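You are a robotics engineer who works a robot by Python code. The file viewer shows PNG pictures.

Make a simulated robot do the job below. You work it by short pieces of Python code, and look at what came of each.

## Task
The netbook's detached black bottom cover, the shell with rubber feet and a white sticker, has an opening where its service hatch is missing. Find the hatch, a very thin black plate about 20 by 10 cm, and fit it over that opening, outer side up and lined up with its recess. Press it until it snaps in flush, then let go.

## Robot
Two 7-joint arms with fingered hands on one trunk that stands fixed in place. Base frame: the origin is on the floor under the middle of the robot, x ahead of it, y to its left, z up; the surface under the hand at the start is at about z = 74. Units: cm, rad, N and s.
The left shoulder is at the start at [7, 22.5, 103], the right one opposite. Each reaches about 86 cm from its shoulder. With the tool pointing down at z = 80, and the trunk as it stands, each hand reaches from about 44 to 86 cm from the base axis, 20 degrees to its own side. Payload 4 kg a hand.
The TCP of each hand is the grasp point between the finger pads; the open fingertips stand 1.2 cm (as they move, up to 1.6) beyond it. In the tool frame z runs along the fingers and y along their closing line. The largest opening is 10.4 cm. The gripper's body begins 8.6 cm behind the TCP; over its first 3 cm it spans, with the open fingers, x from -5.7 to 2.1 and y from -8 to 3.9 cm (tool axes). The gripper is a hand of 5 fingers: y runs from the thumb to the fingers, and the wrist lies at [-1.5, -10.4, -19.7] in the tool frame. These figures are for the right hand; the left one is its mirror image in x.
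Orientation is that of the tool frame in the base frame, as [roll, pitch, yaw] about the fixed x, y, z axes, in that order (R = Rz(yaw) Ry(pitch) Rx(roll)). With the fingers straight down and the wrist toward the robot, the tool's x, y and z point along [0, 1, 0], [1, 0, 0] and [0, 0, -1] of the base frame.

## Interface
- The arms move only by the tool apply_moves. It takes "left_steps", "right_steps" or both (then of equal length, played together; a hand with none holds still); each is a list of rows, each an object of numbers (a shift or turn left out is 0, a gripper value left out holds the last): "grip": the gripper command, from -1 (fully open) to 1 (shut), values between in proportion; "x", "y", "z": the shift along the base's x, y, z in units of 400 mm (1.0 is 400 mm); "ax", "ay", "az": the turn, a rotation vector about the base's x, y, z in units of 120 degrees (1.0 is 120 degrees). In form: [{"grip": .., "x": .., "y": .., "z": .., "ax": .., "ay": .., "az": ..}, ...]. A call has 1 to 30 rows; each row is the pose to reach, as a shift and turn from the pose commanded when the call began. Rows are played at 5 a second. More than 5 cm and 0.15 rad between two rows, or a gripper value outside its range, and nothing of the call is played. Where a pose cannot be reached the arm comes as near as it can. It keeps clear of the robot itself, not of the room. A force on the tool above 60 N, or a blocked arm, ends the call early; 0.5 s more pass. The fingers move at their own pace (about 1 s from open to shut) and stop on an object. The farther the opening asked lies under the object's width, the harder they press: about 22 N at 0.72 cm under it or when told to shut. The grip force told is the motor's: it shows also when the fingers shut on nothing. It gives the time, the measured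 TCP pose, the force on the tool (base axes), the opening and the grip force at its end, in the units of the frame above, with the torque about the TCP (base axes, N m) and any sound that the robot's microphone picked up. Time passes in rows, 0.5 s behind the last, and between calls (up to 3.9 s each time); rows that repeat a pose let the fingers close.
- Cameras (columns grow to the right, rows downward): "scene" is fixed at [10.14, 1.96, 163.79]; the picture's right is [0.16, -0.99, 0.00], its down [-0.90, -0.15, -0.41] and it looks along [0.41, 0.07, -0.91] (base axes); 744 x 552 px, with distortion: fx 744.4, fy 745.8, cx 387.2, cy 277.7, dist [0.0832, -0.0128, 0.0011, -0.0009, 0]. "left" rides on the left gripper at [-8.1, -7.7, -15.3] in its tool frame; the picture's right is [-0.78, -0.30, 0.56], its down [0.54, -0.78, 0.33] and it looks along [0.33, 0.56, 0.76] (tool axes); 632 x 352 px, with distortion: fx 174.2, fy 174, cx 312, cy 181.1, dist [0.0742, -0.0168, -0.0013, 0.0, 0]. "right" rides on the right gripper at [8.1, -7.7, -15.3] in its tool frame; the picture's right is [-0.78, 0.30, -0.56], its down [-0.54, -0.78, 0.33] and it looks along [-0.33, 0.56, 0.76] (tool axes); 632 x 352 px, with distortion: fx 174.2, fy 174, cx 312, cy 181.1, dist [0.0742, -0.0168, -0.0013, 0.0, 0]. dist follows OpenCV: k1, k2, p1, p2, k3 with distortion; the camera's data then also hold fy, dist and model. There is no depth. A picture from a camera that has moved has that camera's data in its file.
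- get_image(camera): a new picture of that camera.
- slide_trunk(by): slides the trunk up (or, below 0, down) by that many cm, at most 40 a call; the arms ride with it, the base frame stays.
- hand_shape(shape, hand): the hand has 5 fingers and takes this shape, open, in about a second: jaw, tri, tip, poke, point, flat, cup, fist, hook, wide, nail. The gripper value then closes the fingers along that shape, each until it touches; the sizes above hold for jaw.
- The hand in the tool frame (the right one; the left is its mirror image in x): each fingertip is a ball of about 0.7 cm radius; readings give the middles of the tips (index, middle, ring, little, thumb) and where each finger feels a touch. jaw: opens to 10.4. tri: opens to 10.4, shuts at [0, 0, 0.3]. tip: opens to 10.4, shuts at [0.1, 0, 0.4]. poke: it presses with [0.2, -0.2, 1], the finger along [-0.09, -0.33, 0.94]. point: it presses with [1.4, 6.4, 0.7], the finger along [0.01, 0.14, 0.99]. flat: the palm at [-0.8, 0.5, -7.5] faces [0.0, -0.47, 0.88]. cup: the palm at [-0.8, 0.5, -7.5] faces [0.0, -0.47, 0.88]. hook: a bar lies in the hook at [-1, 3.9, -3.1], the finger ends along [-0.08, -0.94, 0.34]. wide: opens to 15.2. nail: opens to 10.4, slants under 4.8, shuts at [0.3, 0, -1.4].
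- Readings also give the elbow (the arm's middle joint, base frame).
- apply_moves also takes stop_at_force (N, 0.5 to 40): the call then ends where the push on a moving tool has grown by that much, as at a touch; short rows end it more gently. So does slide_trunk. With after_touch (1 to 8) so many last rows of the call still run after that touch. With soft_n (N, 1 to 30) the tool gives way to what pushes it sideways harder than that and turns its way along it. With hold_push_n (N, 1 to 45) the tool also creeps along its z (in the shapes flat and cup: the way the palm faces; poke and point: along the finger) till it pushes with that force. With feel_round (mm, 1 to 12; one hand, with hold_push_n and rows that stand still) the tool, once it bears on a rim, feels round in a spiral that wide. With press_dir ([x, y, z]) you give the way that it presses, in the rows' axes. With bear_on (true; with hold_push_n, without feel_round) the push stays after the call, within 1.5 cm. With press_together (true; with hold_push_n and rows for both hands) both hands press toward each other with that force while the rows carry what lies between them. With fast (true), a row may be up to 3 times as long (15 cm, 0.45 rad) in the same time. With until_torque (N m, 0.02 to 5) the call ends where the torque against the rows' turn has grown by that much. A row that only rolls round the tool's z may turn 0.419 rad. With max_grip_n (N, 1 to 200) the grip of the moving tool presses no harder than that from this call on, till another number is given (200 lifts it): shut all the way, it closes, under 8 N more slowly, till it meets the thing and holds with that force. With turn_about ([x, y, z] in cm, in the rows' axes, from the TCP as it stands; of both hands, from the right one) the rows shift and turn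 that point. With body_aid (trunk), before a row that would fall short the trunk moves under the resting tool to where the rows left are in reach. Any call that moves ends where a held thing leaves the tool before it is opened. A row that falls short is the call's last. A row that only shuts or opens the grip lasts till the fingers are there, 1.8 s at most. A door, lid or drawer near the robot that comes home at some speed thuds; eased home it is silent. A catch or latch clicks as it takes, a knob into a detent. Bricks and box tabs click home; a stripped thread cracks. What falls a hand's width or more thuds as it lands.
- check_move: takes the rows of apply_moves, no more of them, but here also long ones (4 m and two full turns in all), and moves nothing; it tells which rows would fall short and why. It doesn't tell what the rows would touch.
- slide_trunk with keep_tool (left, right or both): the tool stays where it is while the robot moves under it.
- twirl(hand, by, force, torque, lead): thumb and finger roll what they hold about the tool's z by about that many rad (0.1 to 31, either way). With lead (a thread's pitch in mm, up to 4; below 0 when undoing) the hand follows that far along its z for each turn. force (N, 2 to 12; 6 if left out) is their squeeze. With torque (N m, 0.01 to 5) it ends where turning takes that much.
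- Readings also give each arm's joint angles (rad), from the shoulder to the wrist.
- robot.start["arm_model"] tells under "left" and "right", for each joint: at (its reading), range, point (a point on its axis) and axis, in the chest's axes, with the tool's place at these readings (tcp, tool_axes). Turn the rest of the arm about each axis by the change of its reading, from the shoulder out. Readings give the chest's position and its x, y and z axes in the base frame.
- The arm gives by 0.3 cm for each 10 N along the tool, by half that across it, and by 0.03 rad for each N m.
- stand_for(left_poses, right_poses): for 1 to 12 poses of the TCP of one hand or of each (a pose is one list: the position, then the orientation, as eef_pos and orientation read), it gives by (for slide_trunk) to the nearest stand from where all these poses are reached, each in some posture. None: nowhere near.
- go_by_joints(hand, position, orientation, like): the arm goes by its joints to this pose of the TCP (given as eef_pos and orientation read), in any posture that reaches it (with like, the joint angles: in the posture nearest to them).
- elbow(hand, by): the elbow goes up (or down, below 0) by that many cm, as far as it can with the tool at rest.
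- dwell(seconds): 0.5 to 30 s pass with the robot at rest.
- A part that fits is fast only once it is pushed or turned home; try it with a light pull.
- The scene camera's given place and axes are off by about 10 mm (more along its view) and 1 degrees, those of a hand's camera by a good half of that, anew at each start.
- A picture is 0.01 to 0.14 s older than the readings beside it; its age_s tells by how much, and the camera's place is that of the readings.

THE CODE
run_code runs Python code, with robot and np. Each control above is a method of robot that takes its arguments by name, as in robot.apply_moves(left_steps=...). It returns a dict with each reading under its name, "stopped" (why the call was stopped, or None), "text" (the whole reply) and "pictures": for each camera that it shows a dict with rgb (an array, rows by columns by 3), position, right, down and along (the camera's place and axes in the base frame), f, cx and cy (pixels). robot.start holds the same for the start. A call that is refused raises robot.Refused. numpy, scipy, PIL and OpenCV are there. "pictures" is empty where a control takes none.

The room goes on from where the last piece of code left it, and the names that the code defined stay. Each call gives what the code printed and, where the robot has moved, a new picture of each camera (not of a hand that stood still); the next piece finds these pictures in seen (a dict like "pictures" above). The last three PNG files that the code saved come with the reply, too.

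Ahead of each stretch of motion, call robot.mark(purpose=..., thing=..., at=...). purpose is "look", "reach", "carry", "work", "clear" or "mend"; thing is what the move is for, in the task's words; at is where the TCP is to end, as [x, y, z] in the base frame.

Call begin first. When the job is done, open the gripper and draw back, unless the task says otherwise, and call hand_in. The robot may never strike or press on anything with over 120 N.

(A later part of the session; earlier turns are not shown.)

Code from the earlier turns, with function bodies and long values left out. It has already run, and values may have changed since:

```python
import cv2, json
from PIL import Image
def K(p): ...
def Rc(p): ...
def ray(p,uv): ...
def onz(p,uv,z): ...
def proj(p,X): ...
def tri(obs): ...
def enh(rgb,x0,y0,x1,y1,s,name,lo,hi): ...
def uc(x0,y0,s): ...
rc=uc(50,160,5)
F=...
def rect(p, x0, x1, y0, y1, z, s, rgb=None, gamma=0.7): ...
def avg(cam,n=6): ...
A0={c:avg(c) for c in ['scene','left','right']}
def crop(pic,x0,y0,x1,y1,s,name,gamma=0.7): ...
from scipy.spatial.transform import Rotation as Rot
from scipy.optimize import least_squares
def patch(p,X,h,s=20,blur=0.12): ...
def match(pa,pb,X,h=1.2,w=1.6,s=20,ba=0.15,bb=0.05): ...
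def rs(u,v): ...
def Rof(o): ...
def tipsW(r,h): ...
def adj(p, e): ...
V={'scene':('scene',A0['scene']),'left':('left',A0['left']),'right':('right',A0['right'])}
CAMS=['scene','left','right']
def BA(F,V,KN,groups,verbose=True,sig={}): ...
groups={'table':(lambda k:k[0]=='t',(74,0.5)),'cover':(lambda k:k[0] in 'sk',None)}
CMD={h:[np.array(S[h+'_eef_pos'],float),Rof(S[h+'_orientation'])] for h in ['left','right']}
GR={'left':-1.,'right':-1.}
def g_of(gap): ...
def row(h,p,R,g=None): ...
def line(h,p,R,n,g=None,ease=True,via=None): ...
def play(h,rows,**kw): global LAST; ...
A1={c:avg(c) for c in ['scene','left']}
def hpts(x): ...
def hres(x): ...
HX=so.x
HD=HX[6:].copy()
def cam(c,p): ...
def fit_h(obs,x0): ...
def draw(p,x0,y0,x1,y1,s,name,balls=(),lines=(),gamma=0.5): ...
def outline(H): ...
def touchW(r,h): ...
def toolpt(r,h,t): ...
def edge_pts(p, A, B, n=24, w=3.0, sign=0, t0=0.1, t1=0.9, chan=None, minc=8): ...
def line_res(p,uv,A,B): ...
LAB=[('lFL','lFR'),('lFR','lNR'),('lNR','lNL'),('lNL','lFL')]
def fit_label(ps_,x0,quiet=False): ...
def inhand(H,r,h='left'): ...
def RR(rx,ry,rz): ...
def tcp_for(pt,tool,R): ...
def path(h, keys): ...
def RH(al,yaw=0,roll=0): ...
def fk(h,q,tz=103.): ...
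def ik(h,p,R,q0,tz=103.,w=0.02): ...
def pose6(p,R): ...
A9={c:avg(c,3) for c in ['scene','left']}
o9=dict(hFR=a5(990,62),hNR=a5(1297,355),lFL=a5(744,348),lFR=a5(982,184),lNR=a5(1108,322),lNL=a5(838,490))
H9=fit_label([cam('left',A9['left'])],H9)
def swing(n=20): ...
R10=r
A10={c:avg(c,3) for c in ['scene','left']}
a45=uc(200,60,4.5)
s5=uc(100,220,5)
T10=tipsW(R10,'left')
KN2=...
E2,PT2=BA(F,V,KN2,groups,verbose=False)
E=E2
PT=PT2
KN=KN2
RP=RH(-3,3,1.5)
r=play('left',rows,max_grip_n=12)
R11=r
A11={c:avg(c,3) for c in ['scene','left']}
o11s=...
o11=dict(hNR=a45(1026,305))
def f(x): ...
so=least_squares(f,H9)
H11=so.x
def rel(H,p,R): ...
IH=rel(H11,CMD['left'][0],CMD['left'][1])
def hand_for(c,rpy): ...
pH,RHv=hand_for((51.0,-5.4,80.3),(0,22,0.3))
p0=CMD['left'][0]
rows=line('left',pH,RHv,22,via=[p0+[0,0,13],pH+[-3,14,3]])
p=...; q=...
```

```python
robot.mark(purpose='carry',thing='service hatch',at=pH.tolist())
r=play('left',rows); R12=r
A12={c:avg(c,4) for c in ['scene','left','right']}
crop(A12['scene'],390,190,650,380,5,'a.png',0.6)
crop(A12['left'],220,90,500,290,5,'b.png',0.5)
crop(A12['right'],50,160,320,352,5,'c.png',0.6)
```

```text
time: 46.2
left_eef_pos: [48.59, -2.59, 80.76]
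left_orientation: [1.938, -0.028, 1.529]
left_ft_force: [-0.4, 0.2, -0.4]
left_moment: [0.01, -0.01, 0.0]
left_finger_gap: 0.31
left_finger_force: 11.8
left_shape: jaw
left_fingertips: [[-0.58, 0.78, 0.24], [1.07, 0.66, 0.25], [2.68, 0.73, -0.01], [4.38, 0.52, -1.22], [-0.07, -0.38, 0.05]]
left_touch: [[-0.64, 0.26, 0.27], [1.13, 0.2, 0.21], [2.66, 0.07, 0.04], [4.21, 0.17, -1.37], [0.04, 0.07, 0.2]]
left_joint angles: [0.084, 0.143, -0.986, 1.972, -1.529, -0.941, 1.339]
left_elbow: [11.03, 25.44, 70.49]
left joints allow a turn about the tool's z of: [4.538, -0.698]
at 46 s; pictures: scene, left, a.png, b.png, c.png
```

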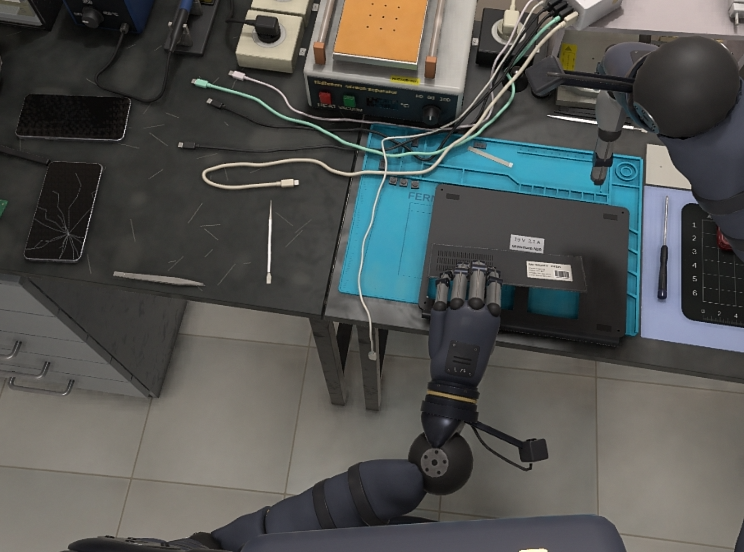

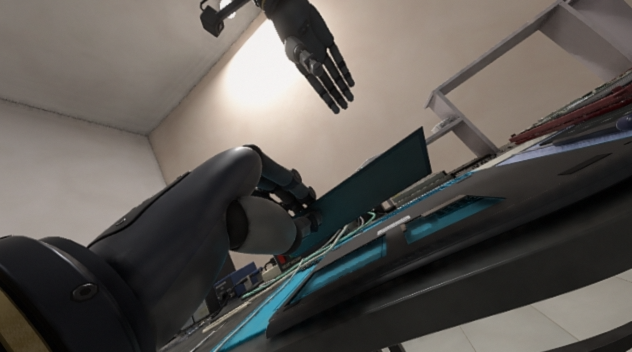

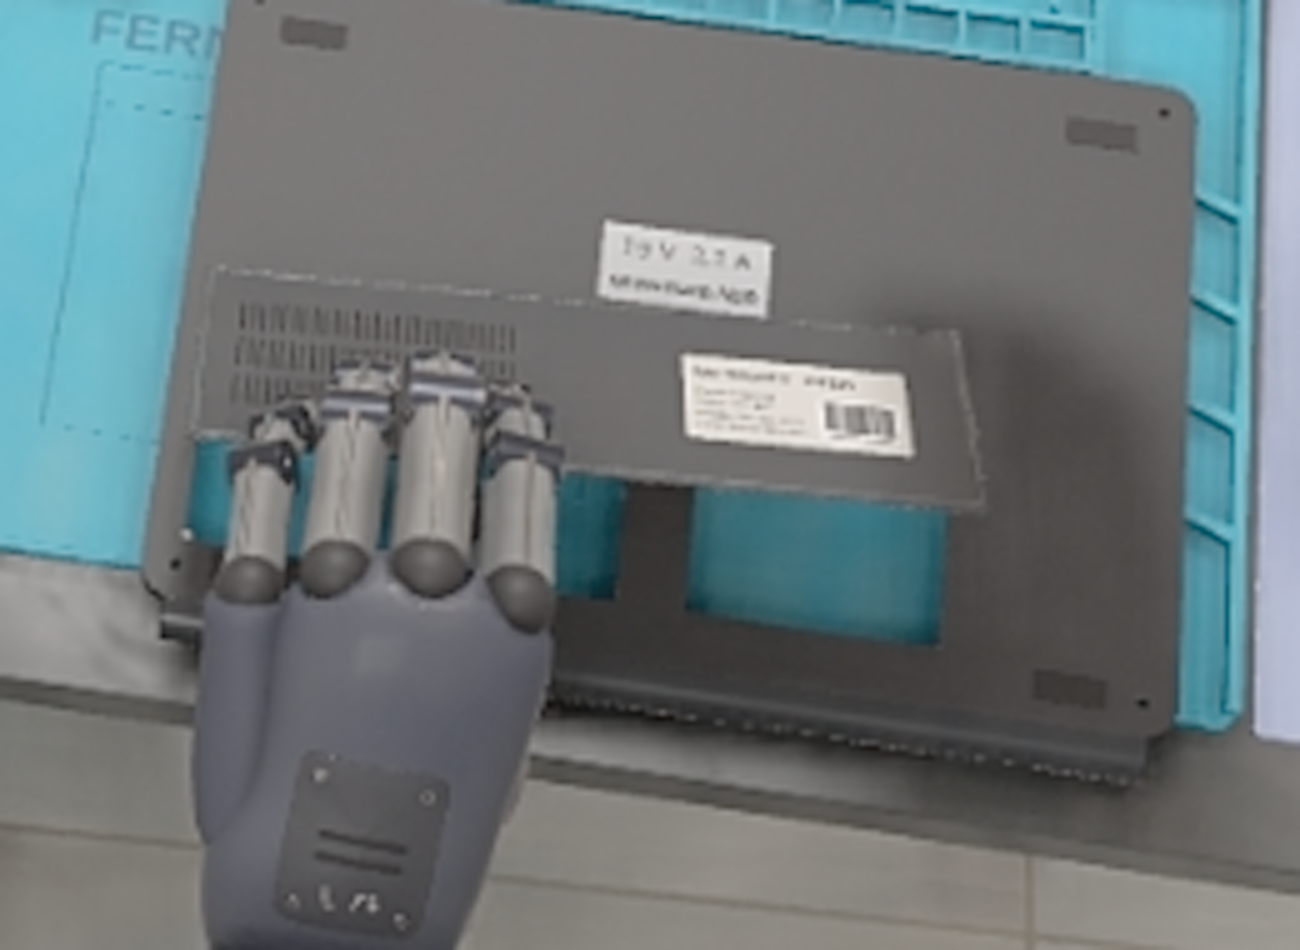

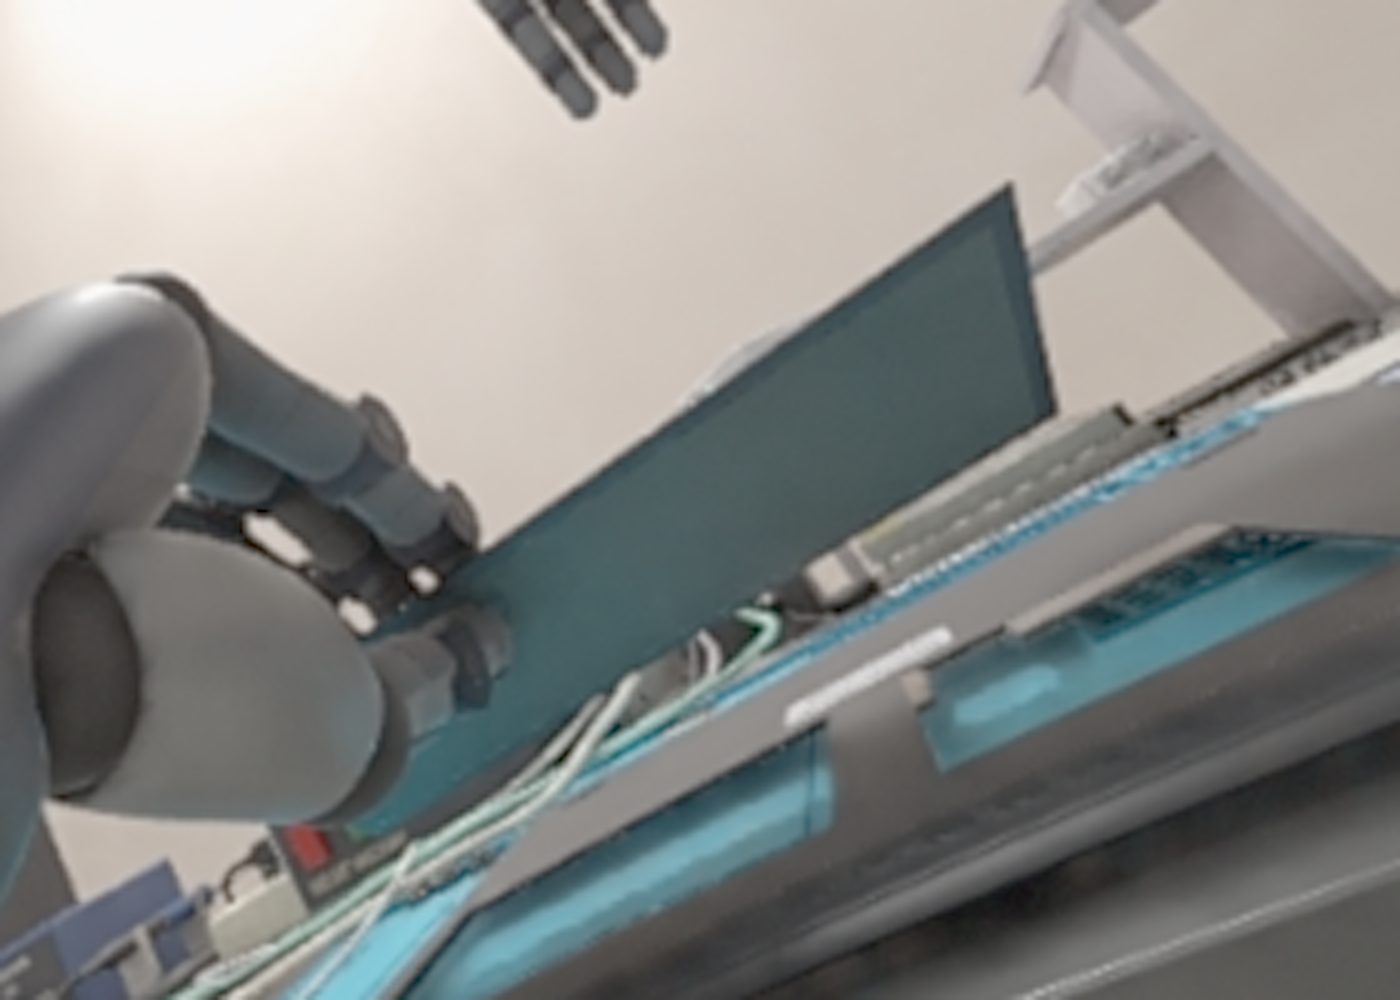

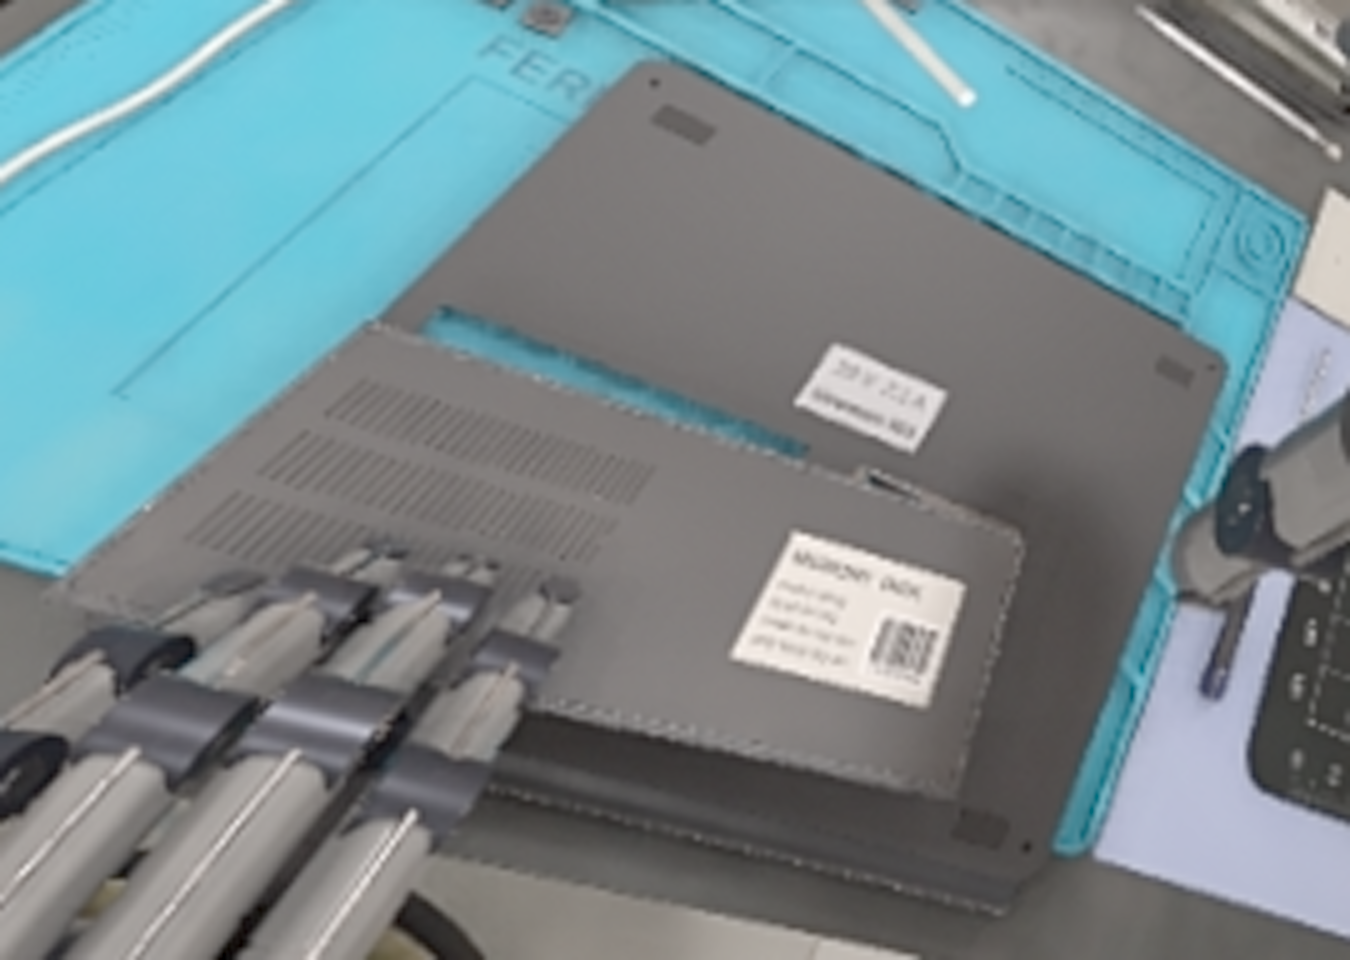

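```python
A12['left']=avg('left',12)
crop(A12['left'],360,180,520,270,10,'a.png',0.5)
crop(A12['left'],250,230,410,345,9,'b.png',0.5)
Image.fromarray(np.vstack([rect(cam('left',A12['left']),43,60,-23,7,75.15,45,gamma=0.5)])).save('c.png')
print(cam('left',A12['left'])['position'])
```

```text
[32.07 -9.92 79.38]
at 46 s; pictures: a.png, b.png, c.png
```

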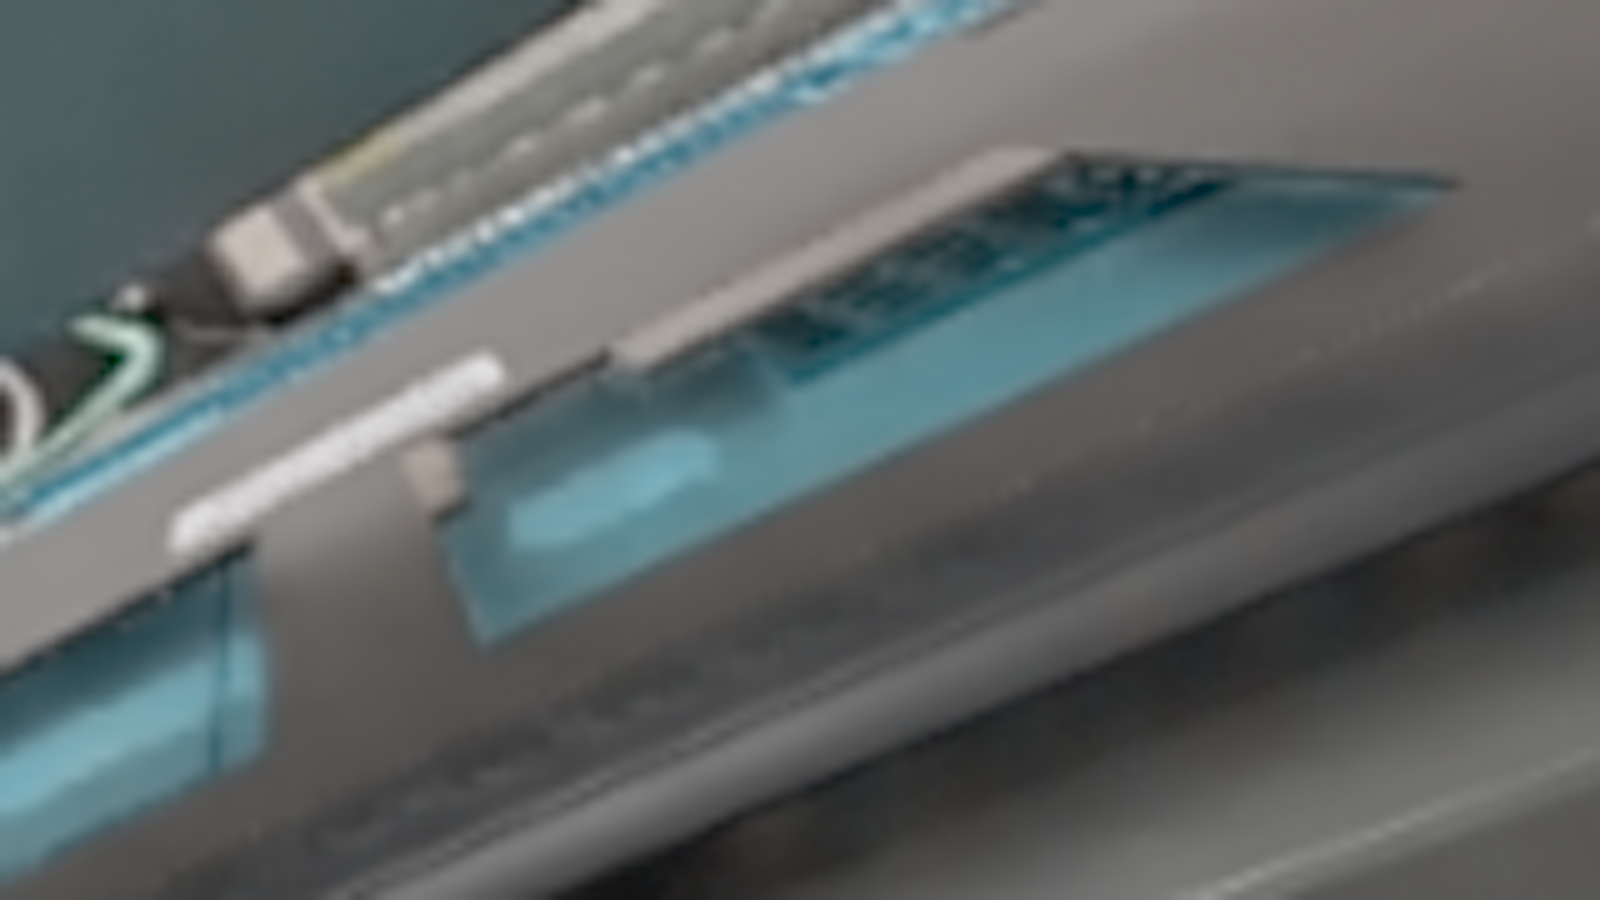

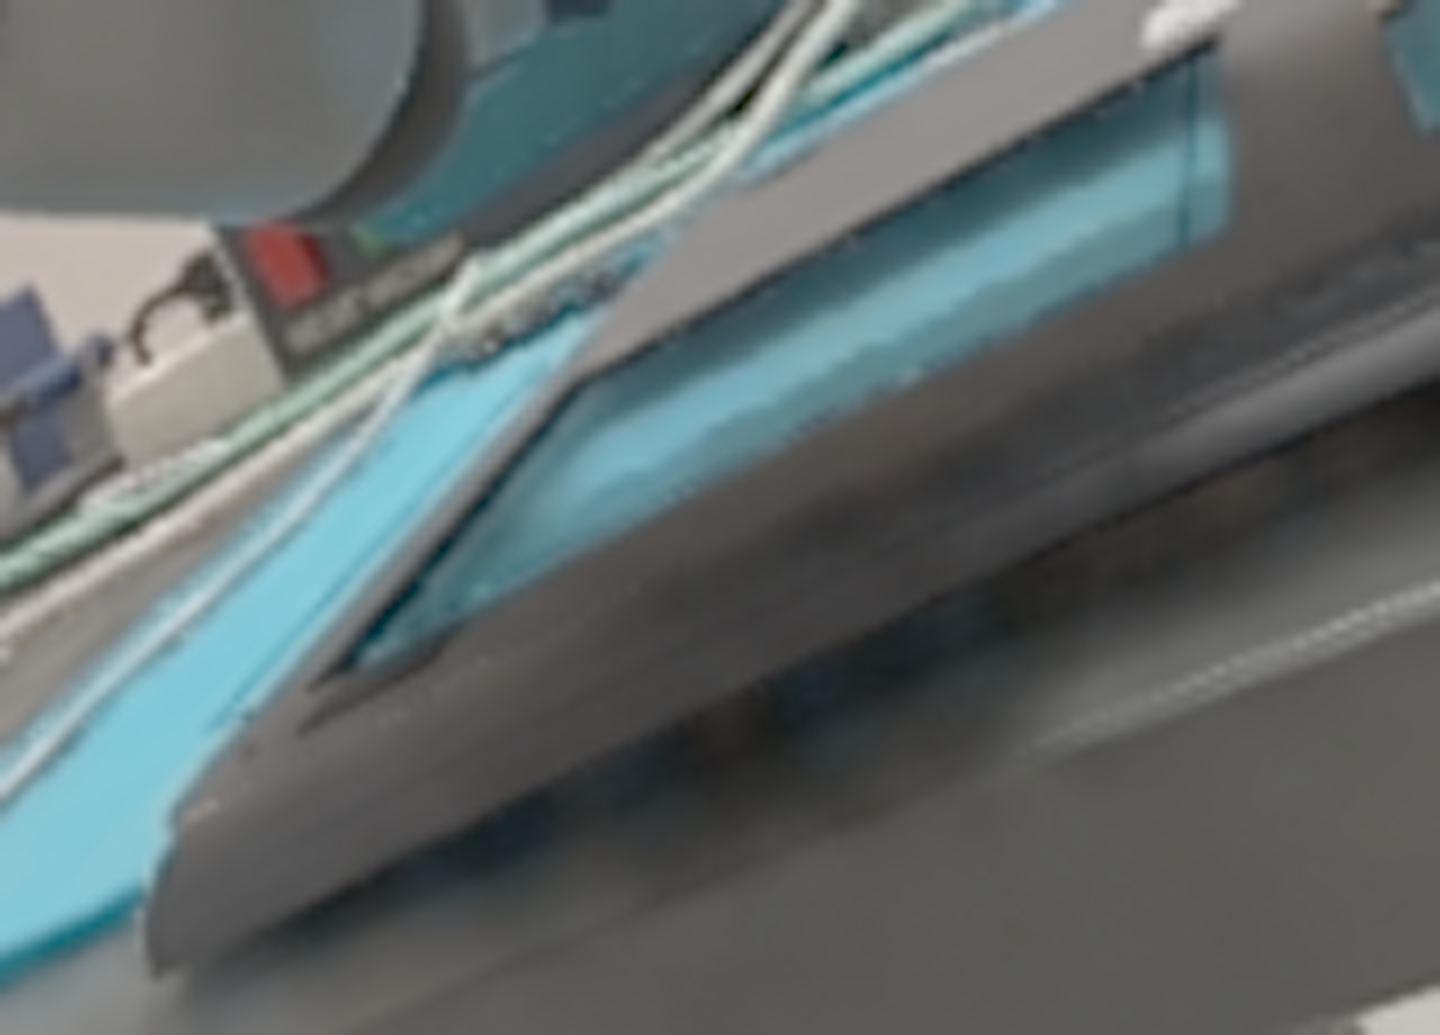

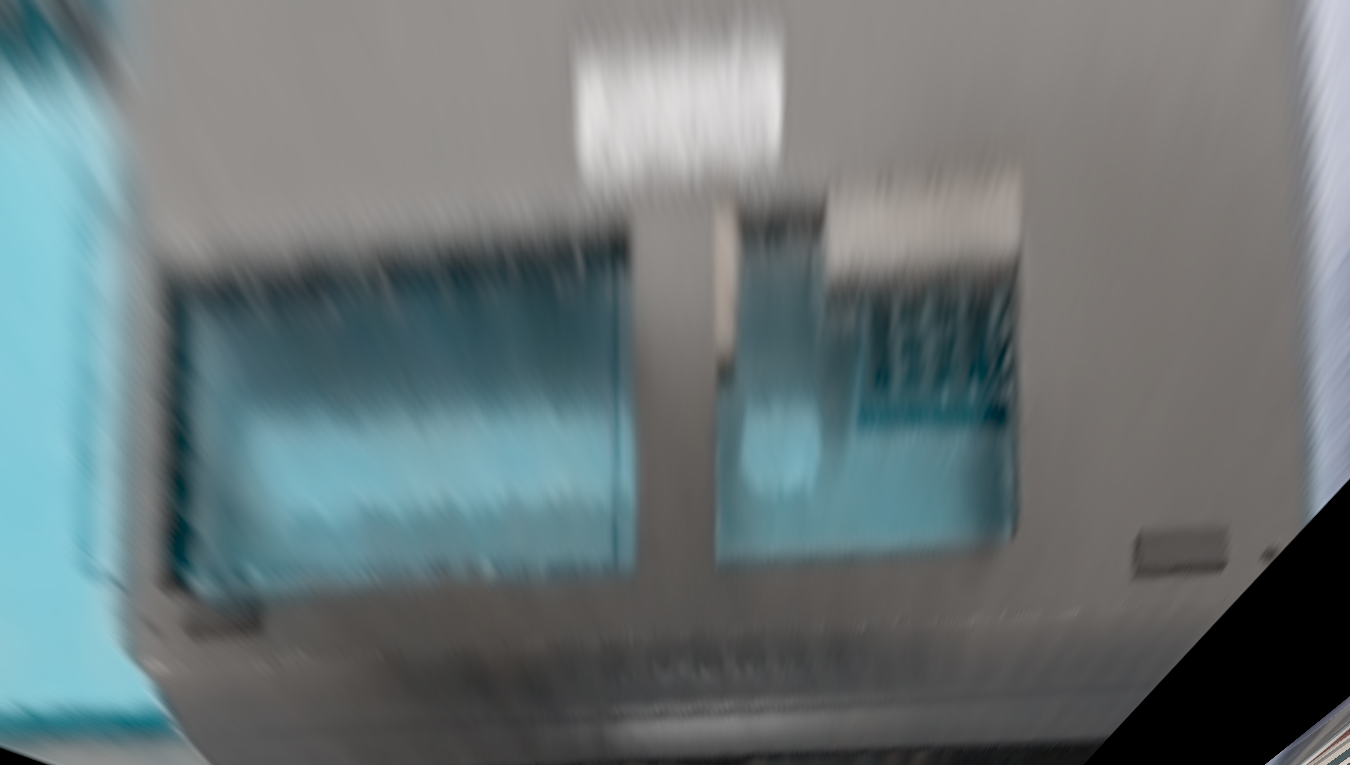

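```python
l10=uc(360,180,10); l9=uc(250,230,9); b5=uc(220,90,5); sc2=uc(390,190,5)
V['left12']=('left',A12['left']); V['scene12']=('scene',A12['scene']); V['right12']=('right',A12['right'])
for k,uv in dict(w2NR=l10(1468,184),w2NL=l10(487,651),w2FL=l10(396,456),w1NR=l9(1226,233),w1FR=l9(1222,30),w2FR=l10(1003,143),w1FL=l9(580,377)).items(): F[k]['left12']=uv
F['cNR']=dict(left12=b5(1014,181),scene12=sc2(990,515),right12=rc(962,803))
F['cFR']=dict(left12=b5(1057,410),scene12=sc2(963,326),right12=rc(1030,538))
for k,(a_,b_) in dict(cFL=((213,262),(371,316)),clFL=((681,352),(793,531)),clFR=((905,374),(967,583)),clNR=((915,458),(926,708)),clNL=((686,436),(729,658))).items(): F[k]=dict(scene12=sc2(*a_),right12=rc(*b_))
E,PT=BA(F,V,KN,groups,verbose=False); print(E)
for k in PT:
    if k[0] in 'wcsd': print(k,PT[k],[(v,(proj(adj(V[v][1],E[V[v][0]]),PT[k])[0]-uv).round(1).tolist()) for v,uv in F[k].items()])
ZC=PT['sFL'][2]
for c in ['scene','right']:
    p=cam(c,A0[c]); print(c)
    for nm,A_,B_ in [('w1 near',(47.6,-6.7),(47.6,-4)),('w2 near',(47.65,-14.8),(47.65,-9)),('w1 far',(55,3.8),(55,-6.5)),('left',(48.2,4.15),(54.5,4.15)),('right',(53,-15),(48,-15)),('br L',(54.5,-6.85),(48,-6.85)),('br R',(48,-8.7),(52,-8.7))]:
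        uv=edge_pts(p,(*A_,ZC),(*B_,ZC),w=2.5,chan=[-1,0,1],minc=5); Q=onz(p,uv,ZC); print('  ',nm,len(Q),Q.mean(0)[:2],Q.std(0)[:2])
    for nm,A_,B_ in [('plate far',(55.1,-11.3),(55.1,-14.8)),('plate right',(55,-15),(53.8,-15))]:
        uv=edge_pts(p,(*A_,ZC),(*B_,ZC),w=2,minc=5); Q=onz(p,uv,ZC); print('  ',nm,len(Q),Q.mean(0)[:2],Q.std(0)[:2])
```

```text
{'scene': array([-1.15, -0.02,  0.1 , -0.19,  0.1 ,  0.41]), 'left': array([-0.13, -0.32,  0.86, -0.23,  0.12,  0.37]), 'right': array([-0.05,  0.29,  0.02, -0.34,  0.02, -0.07])}
sFL [63.63  4.14 75.11] [('scene', [-0.1, -0.4]), ('right', [-0.1, -0.2]), ('left', [0.3, -0.4]), ('left1', [0.2, 0.4])]
sFR [ 63.73 -20.34  75.11] [('scene', [-0.0, 0.0]), ('right', [0.0, -0.0])]
sNL [46.64  4.15 75.1 ] [('scene', [-0.1, -0.7]), ('right', [-0.2, -0.1]), ('left', [0.8, -0.6]), ('left1', [-0.1, 0.3])]
sNR [ 46.59 -20.31  75.12] [('scene', [-0.1, 0.5]), ('right', [0.1, -0.4])]
w1FL [54.88  3.97 75.07] [('scene', [0.4, -0.2]), ('right', [0.3, -0.2]), ('left', [-0.1, 0.1]), ('left1', [0.3, 0.1]), ('left12', [-1.4, 0.4])]
w1FR [54.87 -7.08 75.14] [('scene', [0.1, -0.1]), ('right', [-0.0, 0.1]), ('left12', [-0.0, 0.1])]
w1NR [47.35 -7.06 75.08] [('scene', [-0.3, -0.0]), ('right', [-0.3, -0.1]), ('left12', [0.3, -0.2])]
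w2FL [54.84 -8.88 75.21] [('scene', [-0.1, -0.2]), ('right', [-0.1, 0.2]), ('left12', [0.1, -0.0])]
w2FR [ 54.84 -15.39  75.3 ] [('scene', [0.5, 0.5]), ('right', [0.4, -0.1]), ('left12', [-0.4, 0.3])]
w2NR [ 47.35 -15.31  75.22] [('scene', [0.7, 0.1]), ('right', [-0.0, 0.1]), ('left12', [-0.1, 0.2])]
w2NL [47.36 -8.91 75.1 ] [('scene', [-0.3, -0.3]), ('right', [-0.3, 0.1]), ('left12', [0.3, -0.1])]
dot [47.51  3.92 74.89] [('scene', [0.1, 0.4]), ('right', [-0.2, 0.0]), ('left', [-0.1, -0.6])]
cNR [ 48.02 -14.87  82.06] [('left12', [0.1, -0.1]), ('scene12', [0.3, -0.2]), ('right12', [-0.8, -0.1])]
cFR [ 54.6  -14.72  78.57] [('left12', [-0.2, 0.1]), ('scene12', [0.2, 0.8]), ('right12', [0.3, -0.4])]
cFL [53.79  4.32 78.23] [('scene12', [-0.4, -0.3]), ('right12', [0.2, 0.5])]
clFL [52.41 -7.62 79.51] [('scene12', [-0.1, -0.0]), ('right12', [0.1, 0.1])]
clFR [ 52.69 -13.15  79.44] [('scene12', [-0.1, 0.0]), ('right12', [0.2, 0.1])]
clNR [ 49.61 -13.18  81.17] [('scene12', [-0.1, 0.0]), ('right12', [0.1, 0.0])]
clNL [49.39 -7.74 81.07] [('scene12', [0.0, 0.0]), ('right12', [-0.0, -0.0])]
scene
   w1 near 24 [47.39 -5.34] [0.   0.65]
   w2 near 24 [ 47.44 -11.89] [0.  1.4]
   w1 far 24 [54.81 -1.35] [0.01 2.48]
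   left 24 [51.35  4.03] [1.52 0.01]
   right 24 [ 50.52 -15.19] [1.2 0. ]
   br L 24 [51.26 -7.03] [1.57 0.01]
   br R 24 [50.01 -8.86] [0.96 0.01]
   plate far 24 [ 54.94 -13.04] [0.01 0.84]
Traceback (most recent call last):
  File "code38", line 17, in <module>
    uv=edge_pts(p,(*A_,ZC),(*B_,ZC),w=2,minc=5); Q=onz(p,uv,ZC); print('  ',nm,len(Q),Q.mean(0)[:2],Q.std(0)[:2])
                                                   ~~~^^^^^^^^^
  File "code2", line 9, in onz
    d=ray(p,uv); return p['position']+d*((z-p['position'][2])/d[:,2])[:,None]
  File "code2", line 5, in ray
    u=cv2.undistortPoints(np.array(uv,float).reshape(-1,1,2),K(p),p['dist']).reshape(-1,2)
      ~~~~~~~~~~~~~~~~~~~^^^^^^^^^^^^^^^^^^^^^^^^^^^^^^^^^^^^^^^^^^^^^^^^^^^
cv2.error: OpenCV(4.12.0) /io/opencv/modules/calib3d/src/undistort.dispatch.cpp:347: error: (-215:Assertion failed) CV_IS_MAT(_src) && CV_IS_MAT(_dst) && (_src->rows == 1 || _src->cols == 1) && (_dst->rows == 1 || _dst->cols == 1) && _src->cols + _src->rows - 1 == _dst->rows + _dst->cols - 1 && (CV_MAT_TYPE(_src->type) == CV_32FC2 || CV_MAT_TYPE(_src->type) == CV_64FC2) && (CV_MAT_TYPE(_dst->type) == CV_32FC2 || CV_MAT_TYPE(_dst->type) == CV_64FC2) in function 'cvUndistortPointsInternal'
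at 46 s; pictures: none, as the robot has not moved
```

```python
def ray(p,uv):
    uv=np.array(uv,float).reshape(-1,1,2)
    if len(uv)==0: return np.zeros((0,3))
    u=cv2.undistortPoints(uv,K(p),p['dist']).reshape(-1,2)
    d=np.c_[u,np.ones(len(u))]@Rc(p); return d/np.linalg.norm(d,axis=1)[:,None]
for c in ['right']:
    p=cam(c,A0[c]); print(c)
    for nm,A_,B_ in [('w1 near',(47.4,-6.9),(47.4,-4.2)),('w2 near',(47.4,-15),(47.4,-9.2)),('w1 far',(54.9,3.6),(54.9,-6.7)),('left',(48.2,4.0),(54.5,4.0)),('right',(53,-15.2),(48,-15.2)),('br L',(54.5,-7.03),(48,-7.03)),('br R',(48,-8.9),(52,-8.9))]:
        uv=edge_pts(p,(*A_,ZC),(*B_,ZC),w=2.5,chan=[-1,0,1],minc=5); Q=onz(p,uv,ZC); print('  ',nm,len(Q),Q.mean(0)[:2],Q.std(0)[:2],np.degrees(np.polyfit(Q[:,1],Q[:,0],1)[0]) if abs(A_[0]-B_[0])<.1 else np.degrees(np.polyfit(Q[:,0],Q[:,1],1)[0]))
    uv=edge_pts(p,(54.9,-11.5,ZC),(54.9,-15,ZC),w=2,minc=4); Q=onz(p,uv,ZC); print('plate far',len(Q),Q.mean(0))
CM12={c:cam(c,A12[c]) for c in A12}
o=lambda v:{ {'cNR':'hNR','cFR':'hFR','cFL':'hFL'}.get(k,k[1:]):F[k][v] for k in F if k[0]=='c' and v in F[k]}
H12=fit_h([(CM12[c],o(c+'12')) for c in CM12],np.array([51,-5.3,80,0,28,2]))
def joint(states,HD0):
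    # states: list of (pose, label cams, [(cam, cornerA, cornerB, t0, t1, sign)])
    x=np.r_[HD0,np.concatenate([s[0] for s in states])]
    for w in (2.5,1.8):
        ed=[]
        for i,(H,lc,oe) in enumerate(states):
            h=hpts(np.r_[x[6+6*i:12+6*i],x[:6]])
            ed+=[(i,p,a,b,edge_pts(p,h[a],h[b],w=w,sign=-1,minc=20,n=14),.12) for p in lc for a,b in LAB]
            ed+=[(i,p,a,b,edge_pts(p,h[a],h[b],w=w,sign=sg,t0=t0,t1=t1,minc=6,n=14),.2) for p,a,b,t0,t1,sg in oe]
        def f(x):
            hs=[hpts(np.r_[x[6+6*i:12+6*i],x[:6]]) for i in range(len(states))]
            return np.concatenate([line_res(p,uv,hs[i][a],hs[i][b])/s for i,p,a,b,uv,s in ed]+[(x[:6]-HD0)/.3])
        so=least_squares(f,x,loss='soft_l1'); x=so.x
    hs=[hpts(np.r_[x[6+6*i:12+6*i],x[:6]]) for i in range(len(states))]
    print([(i,a,len(uv),round(float(np.mean(line_res(p,uv,hs[i][a],hs[i][b]))),2) if len(uv) else None) for i,p,a,b,uv,s in ed])
    return x[:6],x[6:].reshape(-1,6)
L12=CM12['left']; s0=cam('scene',A0['scene']); l0=cam('left',A0['left']); l1=cam('left',A1['left'])
Hs=fit_label([s0,l0,l1],HX)
HDn,Hn=joint([(H12,[CM12['scene'],CM12['right']],[(L12,'hNR','hNL',0.03,0.45,0),(L12,'hFR','hNR',0.05,0.95,0),(L12,'hFL','hFR',0.5,0.97,0),(CM12['right'],'hNL','hFL',0.1,0.9,0)]),
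  (Hs,[s0,l0,l1],[(s0,'hNR','hNL',0.2,0.95,0),(l0,'hNR','hNL',0.05,0.95,0),(l1,'hNR','hNL',0.02,0.5,0),(l0,'hFL','hFR',0.05,0.9,0),(l0,'hNL','hFL',0.5,0.95,0),(s0,'hNL','hFL',0.5,0.95,0),(s0,'hFL','hFR',0.05,0.9,0),(l1,'hFR','hNR',0.05,0.3,0)])],HD)
print(HD,HDn,Hn)
```

```text
right
   w1 near 24 [47.33 -5.58] [0.01 0.65] 0.7663767556030099
   w2 near 24 [ 47.3  -12.13] [0.01 1.39] 0.024605483700261954
   w1 far 24 [54.83 -1.57] [0.01 2.48] 0.09012349373718592
   left 24 [51.34  3.96] [1.52 0.02] 0.08878304047946477
   right 24 [ 50.5  -15.24] [1.2  0.01] 0.019352026602128095
   br L 24 [51.25 -7.04] [1.57 0.01] -0.03743648333163794
   br R 24 [50.01 -8.86] [0.96 0.01] -0.42502323956815125
plate far 24 [ 54.9  -13.25  75.11]
pose [50.88 -5.23 80.15 -1.19 27.89  1.69] sd [0.02 0.01 0.04 0.32 0.36 0.19] cost 19.7
label pose [45.66 24.93 74.5   0.31 -4.91 -0.39] rms 0.11575114391438299 288
[(0, 'lFL', 14, -0.14), (0, 'lFR', 14, 0.06), (0, 'lNR', 14, 0.08), (0, 'lNL', 14, 0.1), (0, 'lFL', 14, 0.07), (0, 'lFR', 14, 0.15), (0, 'lNR', 14, -0.09), (0, 'lNL', 14, -0.04), (0, 'hNR', 14, 0.03), (0, 'hFR', 14, 0.2), (0, 'hFL', 11, 0.11), (0, 'hNL', 14, 0.08), (1, 'lFL', 14, 0.18), (1, 'lFR', 14, -0.02), (1, 'lNR', 14, -0.06), (1, 'lNL', 14, 0.09), (1, 'lFL', 14, 0.05), (1, 'lFR', 14, -0.02), (1, 'lNR', 14, -0.05), (1, 'lNL', 14, -0.06), (1, 'lFL', 14, -0.16), (1, 'lFR', 14, -0.11), (1, 'lNR', 14, 0.1), (1, 'lNL', 14, -0.08), (1, 'hNR', 14, -0.14), (1, 'hNR', 13, 0.17), (1, 'hNR', 13, 0.1), (1, 'hFL', 14, 0.02), (1, 'hNL', 14, -0.02), (1, 'hNL', 14, -0.03), (1, 'hFL', 14, 0.03), (1, 'hFR', 14, 0.2)]
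[18.92  7.31  1.66 -1.8  -2.48 -7.95] [19.13  7.43  1.63 -1.82 -2.5  -7.94] [[50.95 -5.21 80.03 -1.69 29.3   1.16]
 [45.64 24.93 74.66  1.65 -5.29 -0.13]]
at 46 s; pictures: none, as the robot has not moved
```

```python
HD=HDn; H12=Hn[0]; OC=np.array([51.11,-5.61])
robot.mark(purpose='reach',thing='service hatch',at=[54.2,-10.5,79.0])
r=robot.hand_shape(shape='tip',hand='right'); print(r['text']); R13=r
q=np.array(r['right_joint angles'])
for yw in (0,30,60,75,90):
    p=np.array([60,-11.7,97.6])+(np.array([54.2,-10.5,77])-[60,-11.7,97.6])*yw/90
    q,e=ik('right',p,RR(0,0,yw),q,102.8); print(yw,q,round(e,2),fk('right',q,102.8)[2][[3,5]].ravel())
```

```text
time: 47.1
left_eef_pos: [48.59, -2.56, 80.76]
left_orientation: [1.936, -0.028, 1.529]
left_ft_force: [0.0, -0.1, -0.3]
left_moment: [-0.01, 0.01, 0.02]
left_finger_gap: 0.31
left_finger_force: 12.1
left_shape: jaw
left_fingertips: [[-0.58, 0.78, 0.24], [1.07, 0.66, 0.25], [2.68, 0.73, -0.01], [4.38, 0.52, -1.22], [-0.07, -0.38, 0.05]]
left_touch: [[-0.68, 0.24, 0.31], [1.1, 0.17, 0.17], [2.67, 0.07, -0.04], [4.12, 0.07, -1.35], [-0.02, 0.11, 0.21]]
left_joint angles: [0.084, 0.143, -0.986, 1.972, -1.527, -0.939, 1.339]
left_elbow: [10.69, 25.89, 70.0]
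right_eef_pos: [59.95, -11.67, 97.63]
right_orientation: [3.142, 0.0, 1.571]
right_ft_force: [-0.9, 0.0, -0.6]
right_moment: [-0.02, 0.02, 0.0]
right_finger_gap: 10.31
right_finger_force: 0.1
right_shape: tip
right_fingertips: [[0.16, 5.86, 0.31], [-0.87, -0.31, -4.49], [-2.54, -0.68, -5.21], [-3.69, -0.96, -5.56], [-0.02, -5.93, 0.16]]
right_joint angles: [1.363, 0.407, -0.803, 1.676, 0.798, -1.89, 0.826]
right_elbow: [37.69, -34.15, 97.75]
trunk travel left (down, up): [-52.3, 41.7]
chest position: [0.06, -0.07, 102.8]
chest axes: [[1.0, 0.0, -0.0001], [0.0, 1.0, 0.0001], [0.0001, -0.0001, 1.0]]
0 [ 1.36  0.41 -0.8   1.67  0.8  -1.89  0.82] 0.0 [ 37.5  -34.16  97.83  49.56 -13.19 117.33]
30 [ 1.16  0.53 -0.74  1.77  1.   -1.62  0.37] 0.0 [ 34.34 -37.86  92.44  49.77 -17.81 110.46]
60 [ 1.    0.56 -0.71  1.7   1.24 -1.48 -0.22] 0.0 [ 31.94 -38.83  88.59  52.21 -20.69 103.6 ]
75 [ 0.95  0.54 -0.72  1.62  1.36 -1.48 -0.53] 0.0 [ 31.46 -38.38  87.31  53.91 -21.17 100.17]
90 [ 0.93  0.51 -0.74  1.52  1.45 -1.53 -0.83] 0.0 [ 31.47 -37.4   86.37  55.69 -20.94  96.73]
at 47 s; pictures: scene
```

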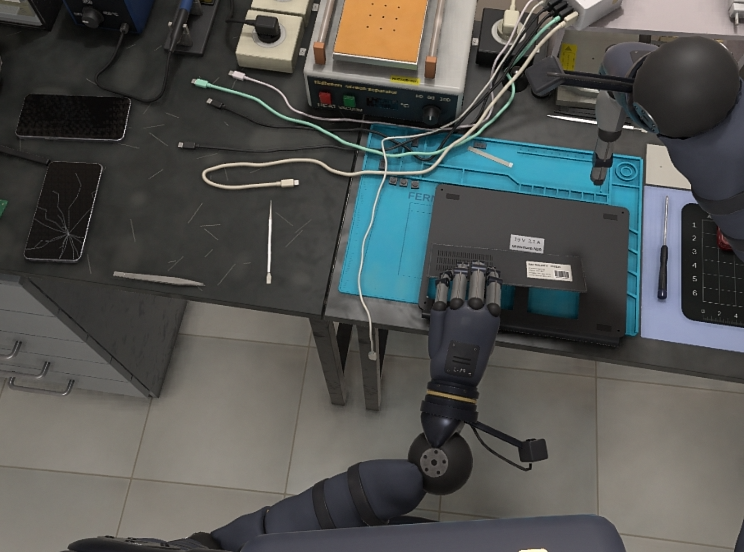

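```python
def track(H,lc,oe=(),ws=(3.5,2.2,1.8),quiet=False,prior=None):
    x=np.array(H[:6],float)
    for w in ws:
        h=hpts(np.r_[x,HD])
        ed=[(p,a,b,edge_pts(p,h[a],h[b],w=w,sign=-1,minc=20,n=14),.12) for p in lc for a,b in LAB]
        ed+=[(p,a,b,edge_pts(p,h[a],h[b],w=min(w,2.5),sign=sg,t0=t0,t1=t1,minc=6,n=14),.2) for p,a,b,t0,t1,sg in oe]
        def f(x):
            h=hpts(np.r_[x,HD]); return np.concatenate([line_res(p,uv,h[a],h[b])/s for p,a,b,uv,s in ed]+([prior(x)] if prior else []))
        so=least_squares(f,x,loss='soft_l1'); x=so.x
    if not quiet:
        h=hpts(np.r_[x,HD]); print('pose',x,[(a,len(uv),round(float(np.mean(line_res(p,uv,h[a],h[b]))),2) if len(uv) else None) for p,a,b,uv,s in ed]); print({k:h[k] for k in h if k[0]=='h'})
    return x
def sil(L): return [(L,'hNR','hNL',0.03,0.45,0),(L,'hFR','hNR',0.05,0.95,0),(L,'hFL','hFR',0.5,0.97,0)]
C13={c:cam(c,avg(c,3)) for c in CAMS}
H13=track(H12,[C13['scene'],C13['right']],sil(C13['left'])+[(C13['right'],'hNL','hFL',0.1,0.9,0)])
IH=rel(H13,*CMD['left'])
def hand_far(far,pitch,yaw=0.05,roll=0):
    Rh=Rot.from_euler('z',yaw,degrees=True).as_matrix()@Rot.from_euler('x',roll,degrees=True).as_matrix()@Rot.from_euler('y',pitch,degrees=True).as_matrix()
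    c=np.array(far)-Rh@[HD[1]/2,0,0]; R=Rh@IH[1].T; return c-R@IH[0],R,np.r_[c,Rot.from_matrix(Rh).as_euler('xyz',degrees=True)]
pL,RL,Hexp=hand_far((54.83,-5.61,75.65),28); print(pL,Rot.from_matrix(RL@RH(0).T).as_euler('xyz',degrees=True))
RPIN=RR(0,0,90); pR=np.array([54.3,-10.5,79.0])
rl=line('left',pL,RL,19); rr=line('right',pR,RPIN,19,g=g_of(4.3))
print(robot.check_move(left_steps=rl,right_steps=rr)['text'])
```

```text
pose [50.93 -5.19 80.04 -1.65 29.32  1.27] [('lFL', 14, -0.08), ('lFR', 14, 0.04), ('lNR', 14, 0.03), ('lNL', 14, 0.1), ('lFL', 14, 0.02), ('lFR', 14, 0.14), ('lNR', 14, -0.05), ('lNL', 14, -0.04), ('hNR', 14, 0.05), ('hFR', 14, 0.16), ('hFL', 11, 0.09), ('hNL', 14, 0.03)]
{'hFL': array([53.82,  4.44, 77.98]), 'hFR': array([ 54.52, -14.67,  78.46]), 'hNR': array([ 48.04, -14.82,  82.1 ]), 'hNL': array([47.34,  4.3 , 81.62])}
[49.16 -2.98 78.11] [ 3.12 19.79 -3.31]
every row is in reach
left fingertips at the last pose, as now bent (base frame): [[49.8, -3.8, 78.8], [49.9, -2.1, 78.8], [49.7, -0.4, 79.0], [48.7, 1.2, 79.4], [49.2, -3.2, 77.8]]
right fingertips at the last pose, as now bent (base frame): [[54.1, -4.8, 78.7], [55.1, -10.9, 83.6], [56.7, -11.4, 84.2], [57.9, -11.5, 84.6], [54.2, -16.5, 78.8]]
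at 47 s; pictures: scene
```

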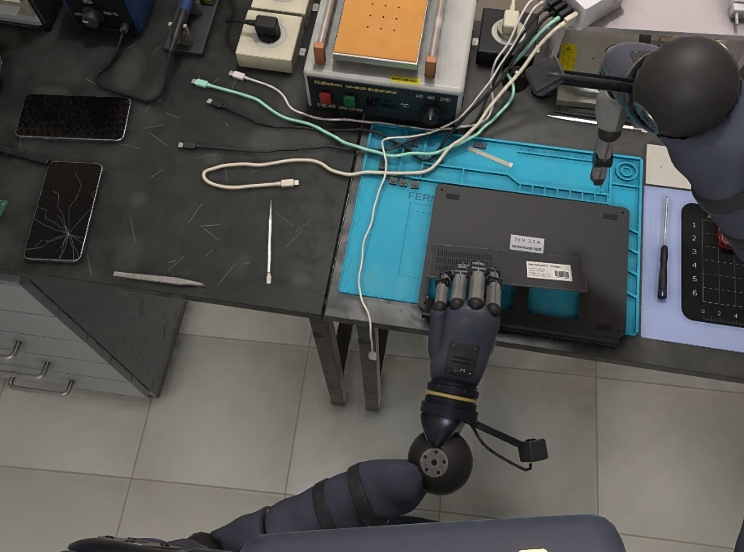

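```python
def upd(h,rows):
    e=rows[-1]; CMD[h]=[CMD[h][0]+40*np.array([e['x'],e['y'],e['z']]),Rot.from_rotvec(np.array([e['ax'],e['ay'],e['az']])*np.radians(120)).as_matrix()@CMD[h][1]]
    for e in rows:
        if 'grip' in e: GR[h]=e['grip']
robot.mark(purpose='carry',thing='service hatch',at=pL.tolist())
r=robot.apply_moves(left_steps=rl,right_steps=rr); print(r['text']); R14=r
if not r['stopped']: upd('left',rl); upd('right',rr)
A14={c:avg(c,4) for c in CAMS}; C14={c:cam(c,A14[c]) for c in CAMS}
OP=[(54.88,4.0,ZC),(54.88,-15.22,ZC),(47.35,-15.22,ZC),(47.35,4.0,ZC)]
draw(C14['scene'],400,200,640,370,6,'a.png',[],[(OP,(255,0,0)),(outline(Hexp),(0,255,0))])
draw(C14['left'],250,100,520,300,5,'b.png',[],[(OP,(255,0,0)),(outline(Hexp),(0,255,0))])
draw(C14['right'],100,90,380,352,5,'c.png',[],[(OP,(255,0,0)),(outline(Hexp),(0,255,0))])
```

```text
time: 51.3
left_eef_pos: [49.31, -3.13, 78.18]
left_orientation: [1.917, -0.051, 1.493]
left_ft_force: [0.1, -0.3, -1.1]
left_moment: [0.0, 0.0, 0.01]
left_finger_gap: 0.36
left_finger_force: 11.8
left_shape: jaw
left_fingertips: [[-0.68, 0.7, 0.27], [1.04, 0.74, 0.15], [2.81, 0.74, 0.04], [4.2, 0.76, -1.31], [-0.07, -0.38, 0.05]]
left_touch: [[-0.59, 0.19, 0.37], [1.01, 0.1, 0.21], [2.71, -0.01, -0.05], -, [-0.08, 0.14, 0.21]]
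left_joint angles: [0.108, 0.175, -1.004, 1.885, -1.592, -0.918, 1.464]
left_elbow: [11.46, 26.83, 70.18]
right_eef_pos: [54.21, -10.57, 78.82]
right_orientation: [3.14, 0.0, 3.14]
right_ft_force: [-0.4, 0.7, -0.3]
right_moment: [0.01, 0.04, 0.01]
right_finger_gap: 4.1
right_finger_force: 0.1
right_shape: tip
right_fingertips: [[0.03, 2.66, 0.39], [-0.83, -0.4, -4.66], [-2.55, -0.78, -5.53], [-3.58, -0.71, -6.2], [-0.01, -2.76, 0.28]]
right_joint angles: [1.016, 0.557, -0.829, 1.532, 1.534, -1.485, -0.798]
right_elbow: [32.35, -38.5, 88.75]
left joints allow a turn about the tool's z of: [4.363, -0.698]
right joints allow a turn about the tool's z of: [3.491, -2.269]
trunk travel left (down, up): [-52.3, 41.7]
chest position: [0.14, -0.02, 102.76]
chest axes: [[1.0, 0.0, -0.0001], [0.0, 1.0, 0.0001], [0.0001, -0.0001, 1.0]]
at 51 s; pictures: scene, right, left, a.png, b.png, c.png
```

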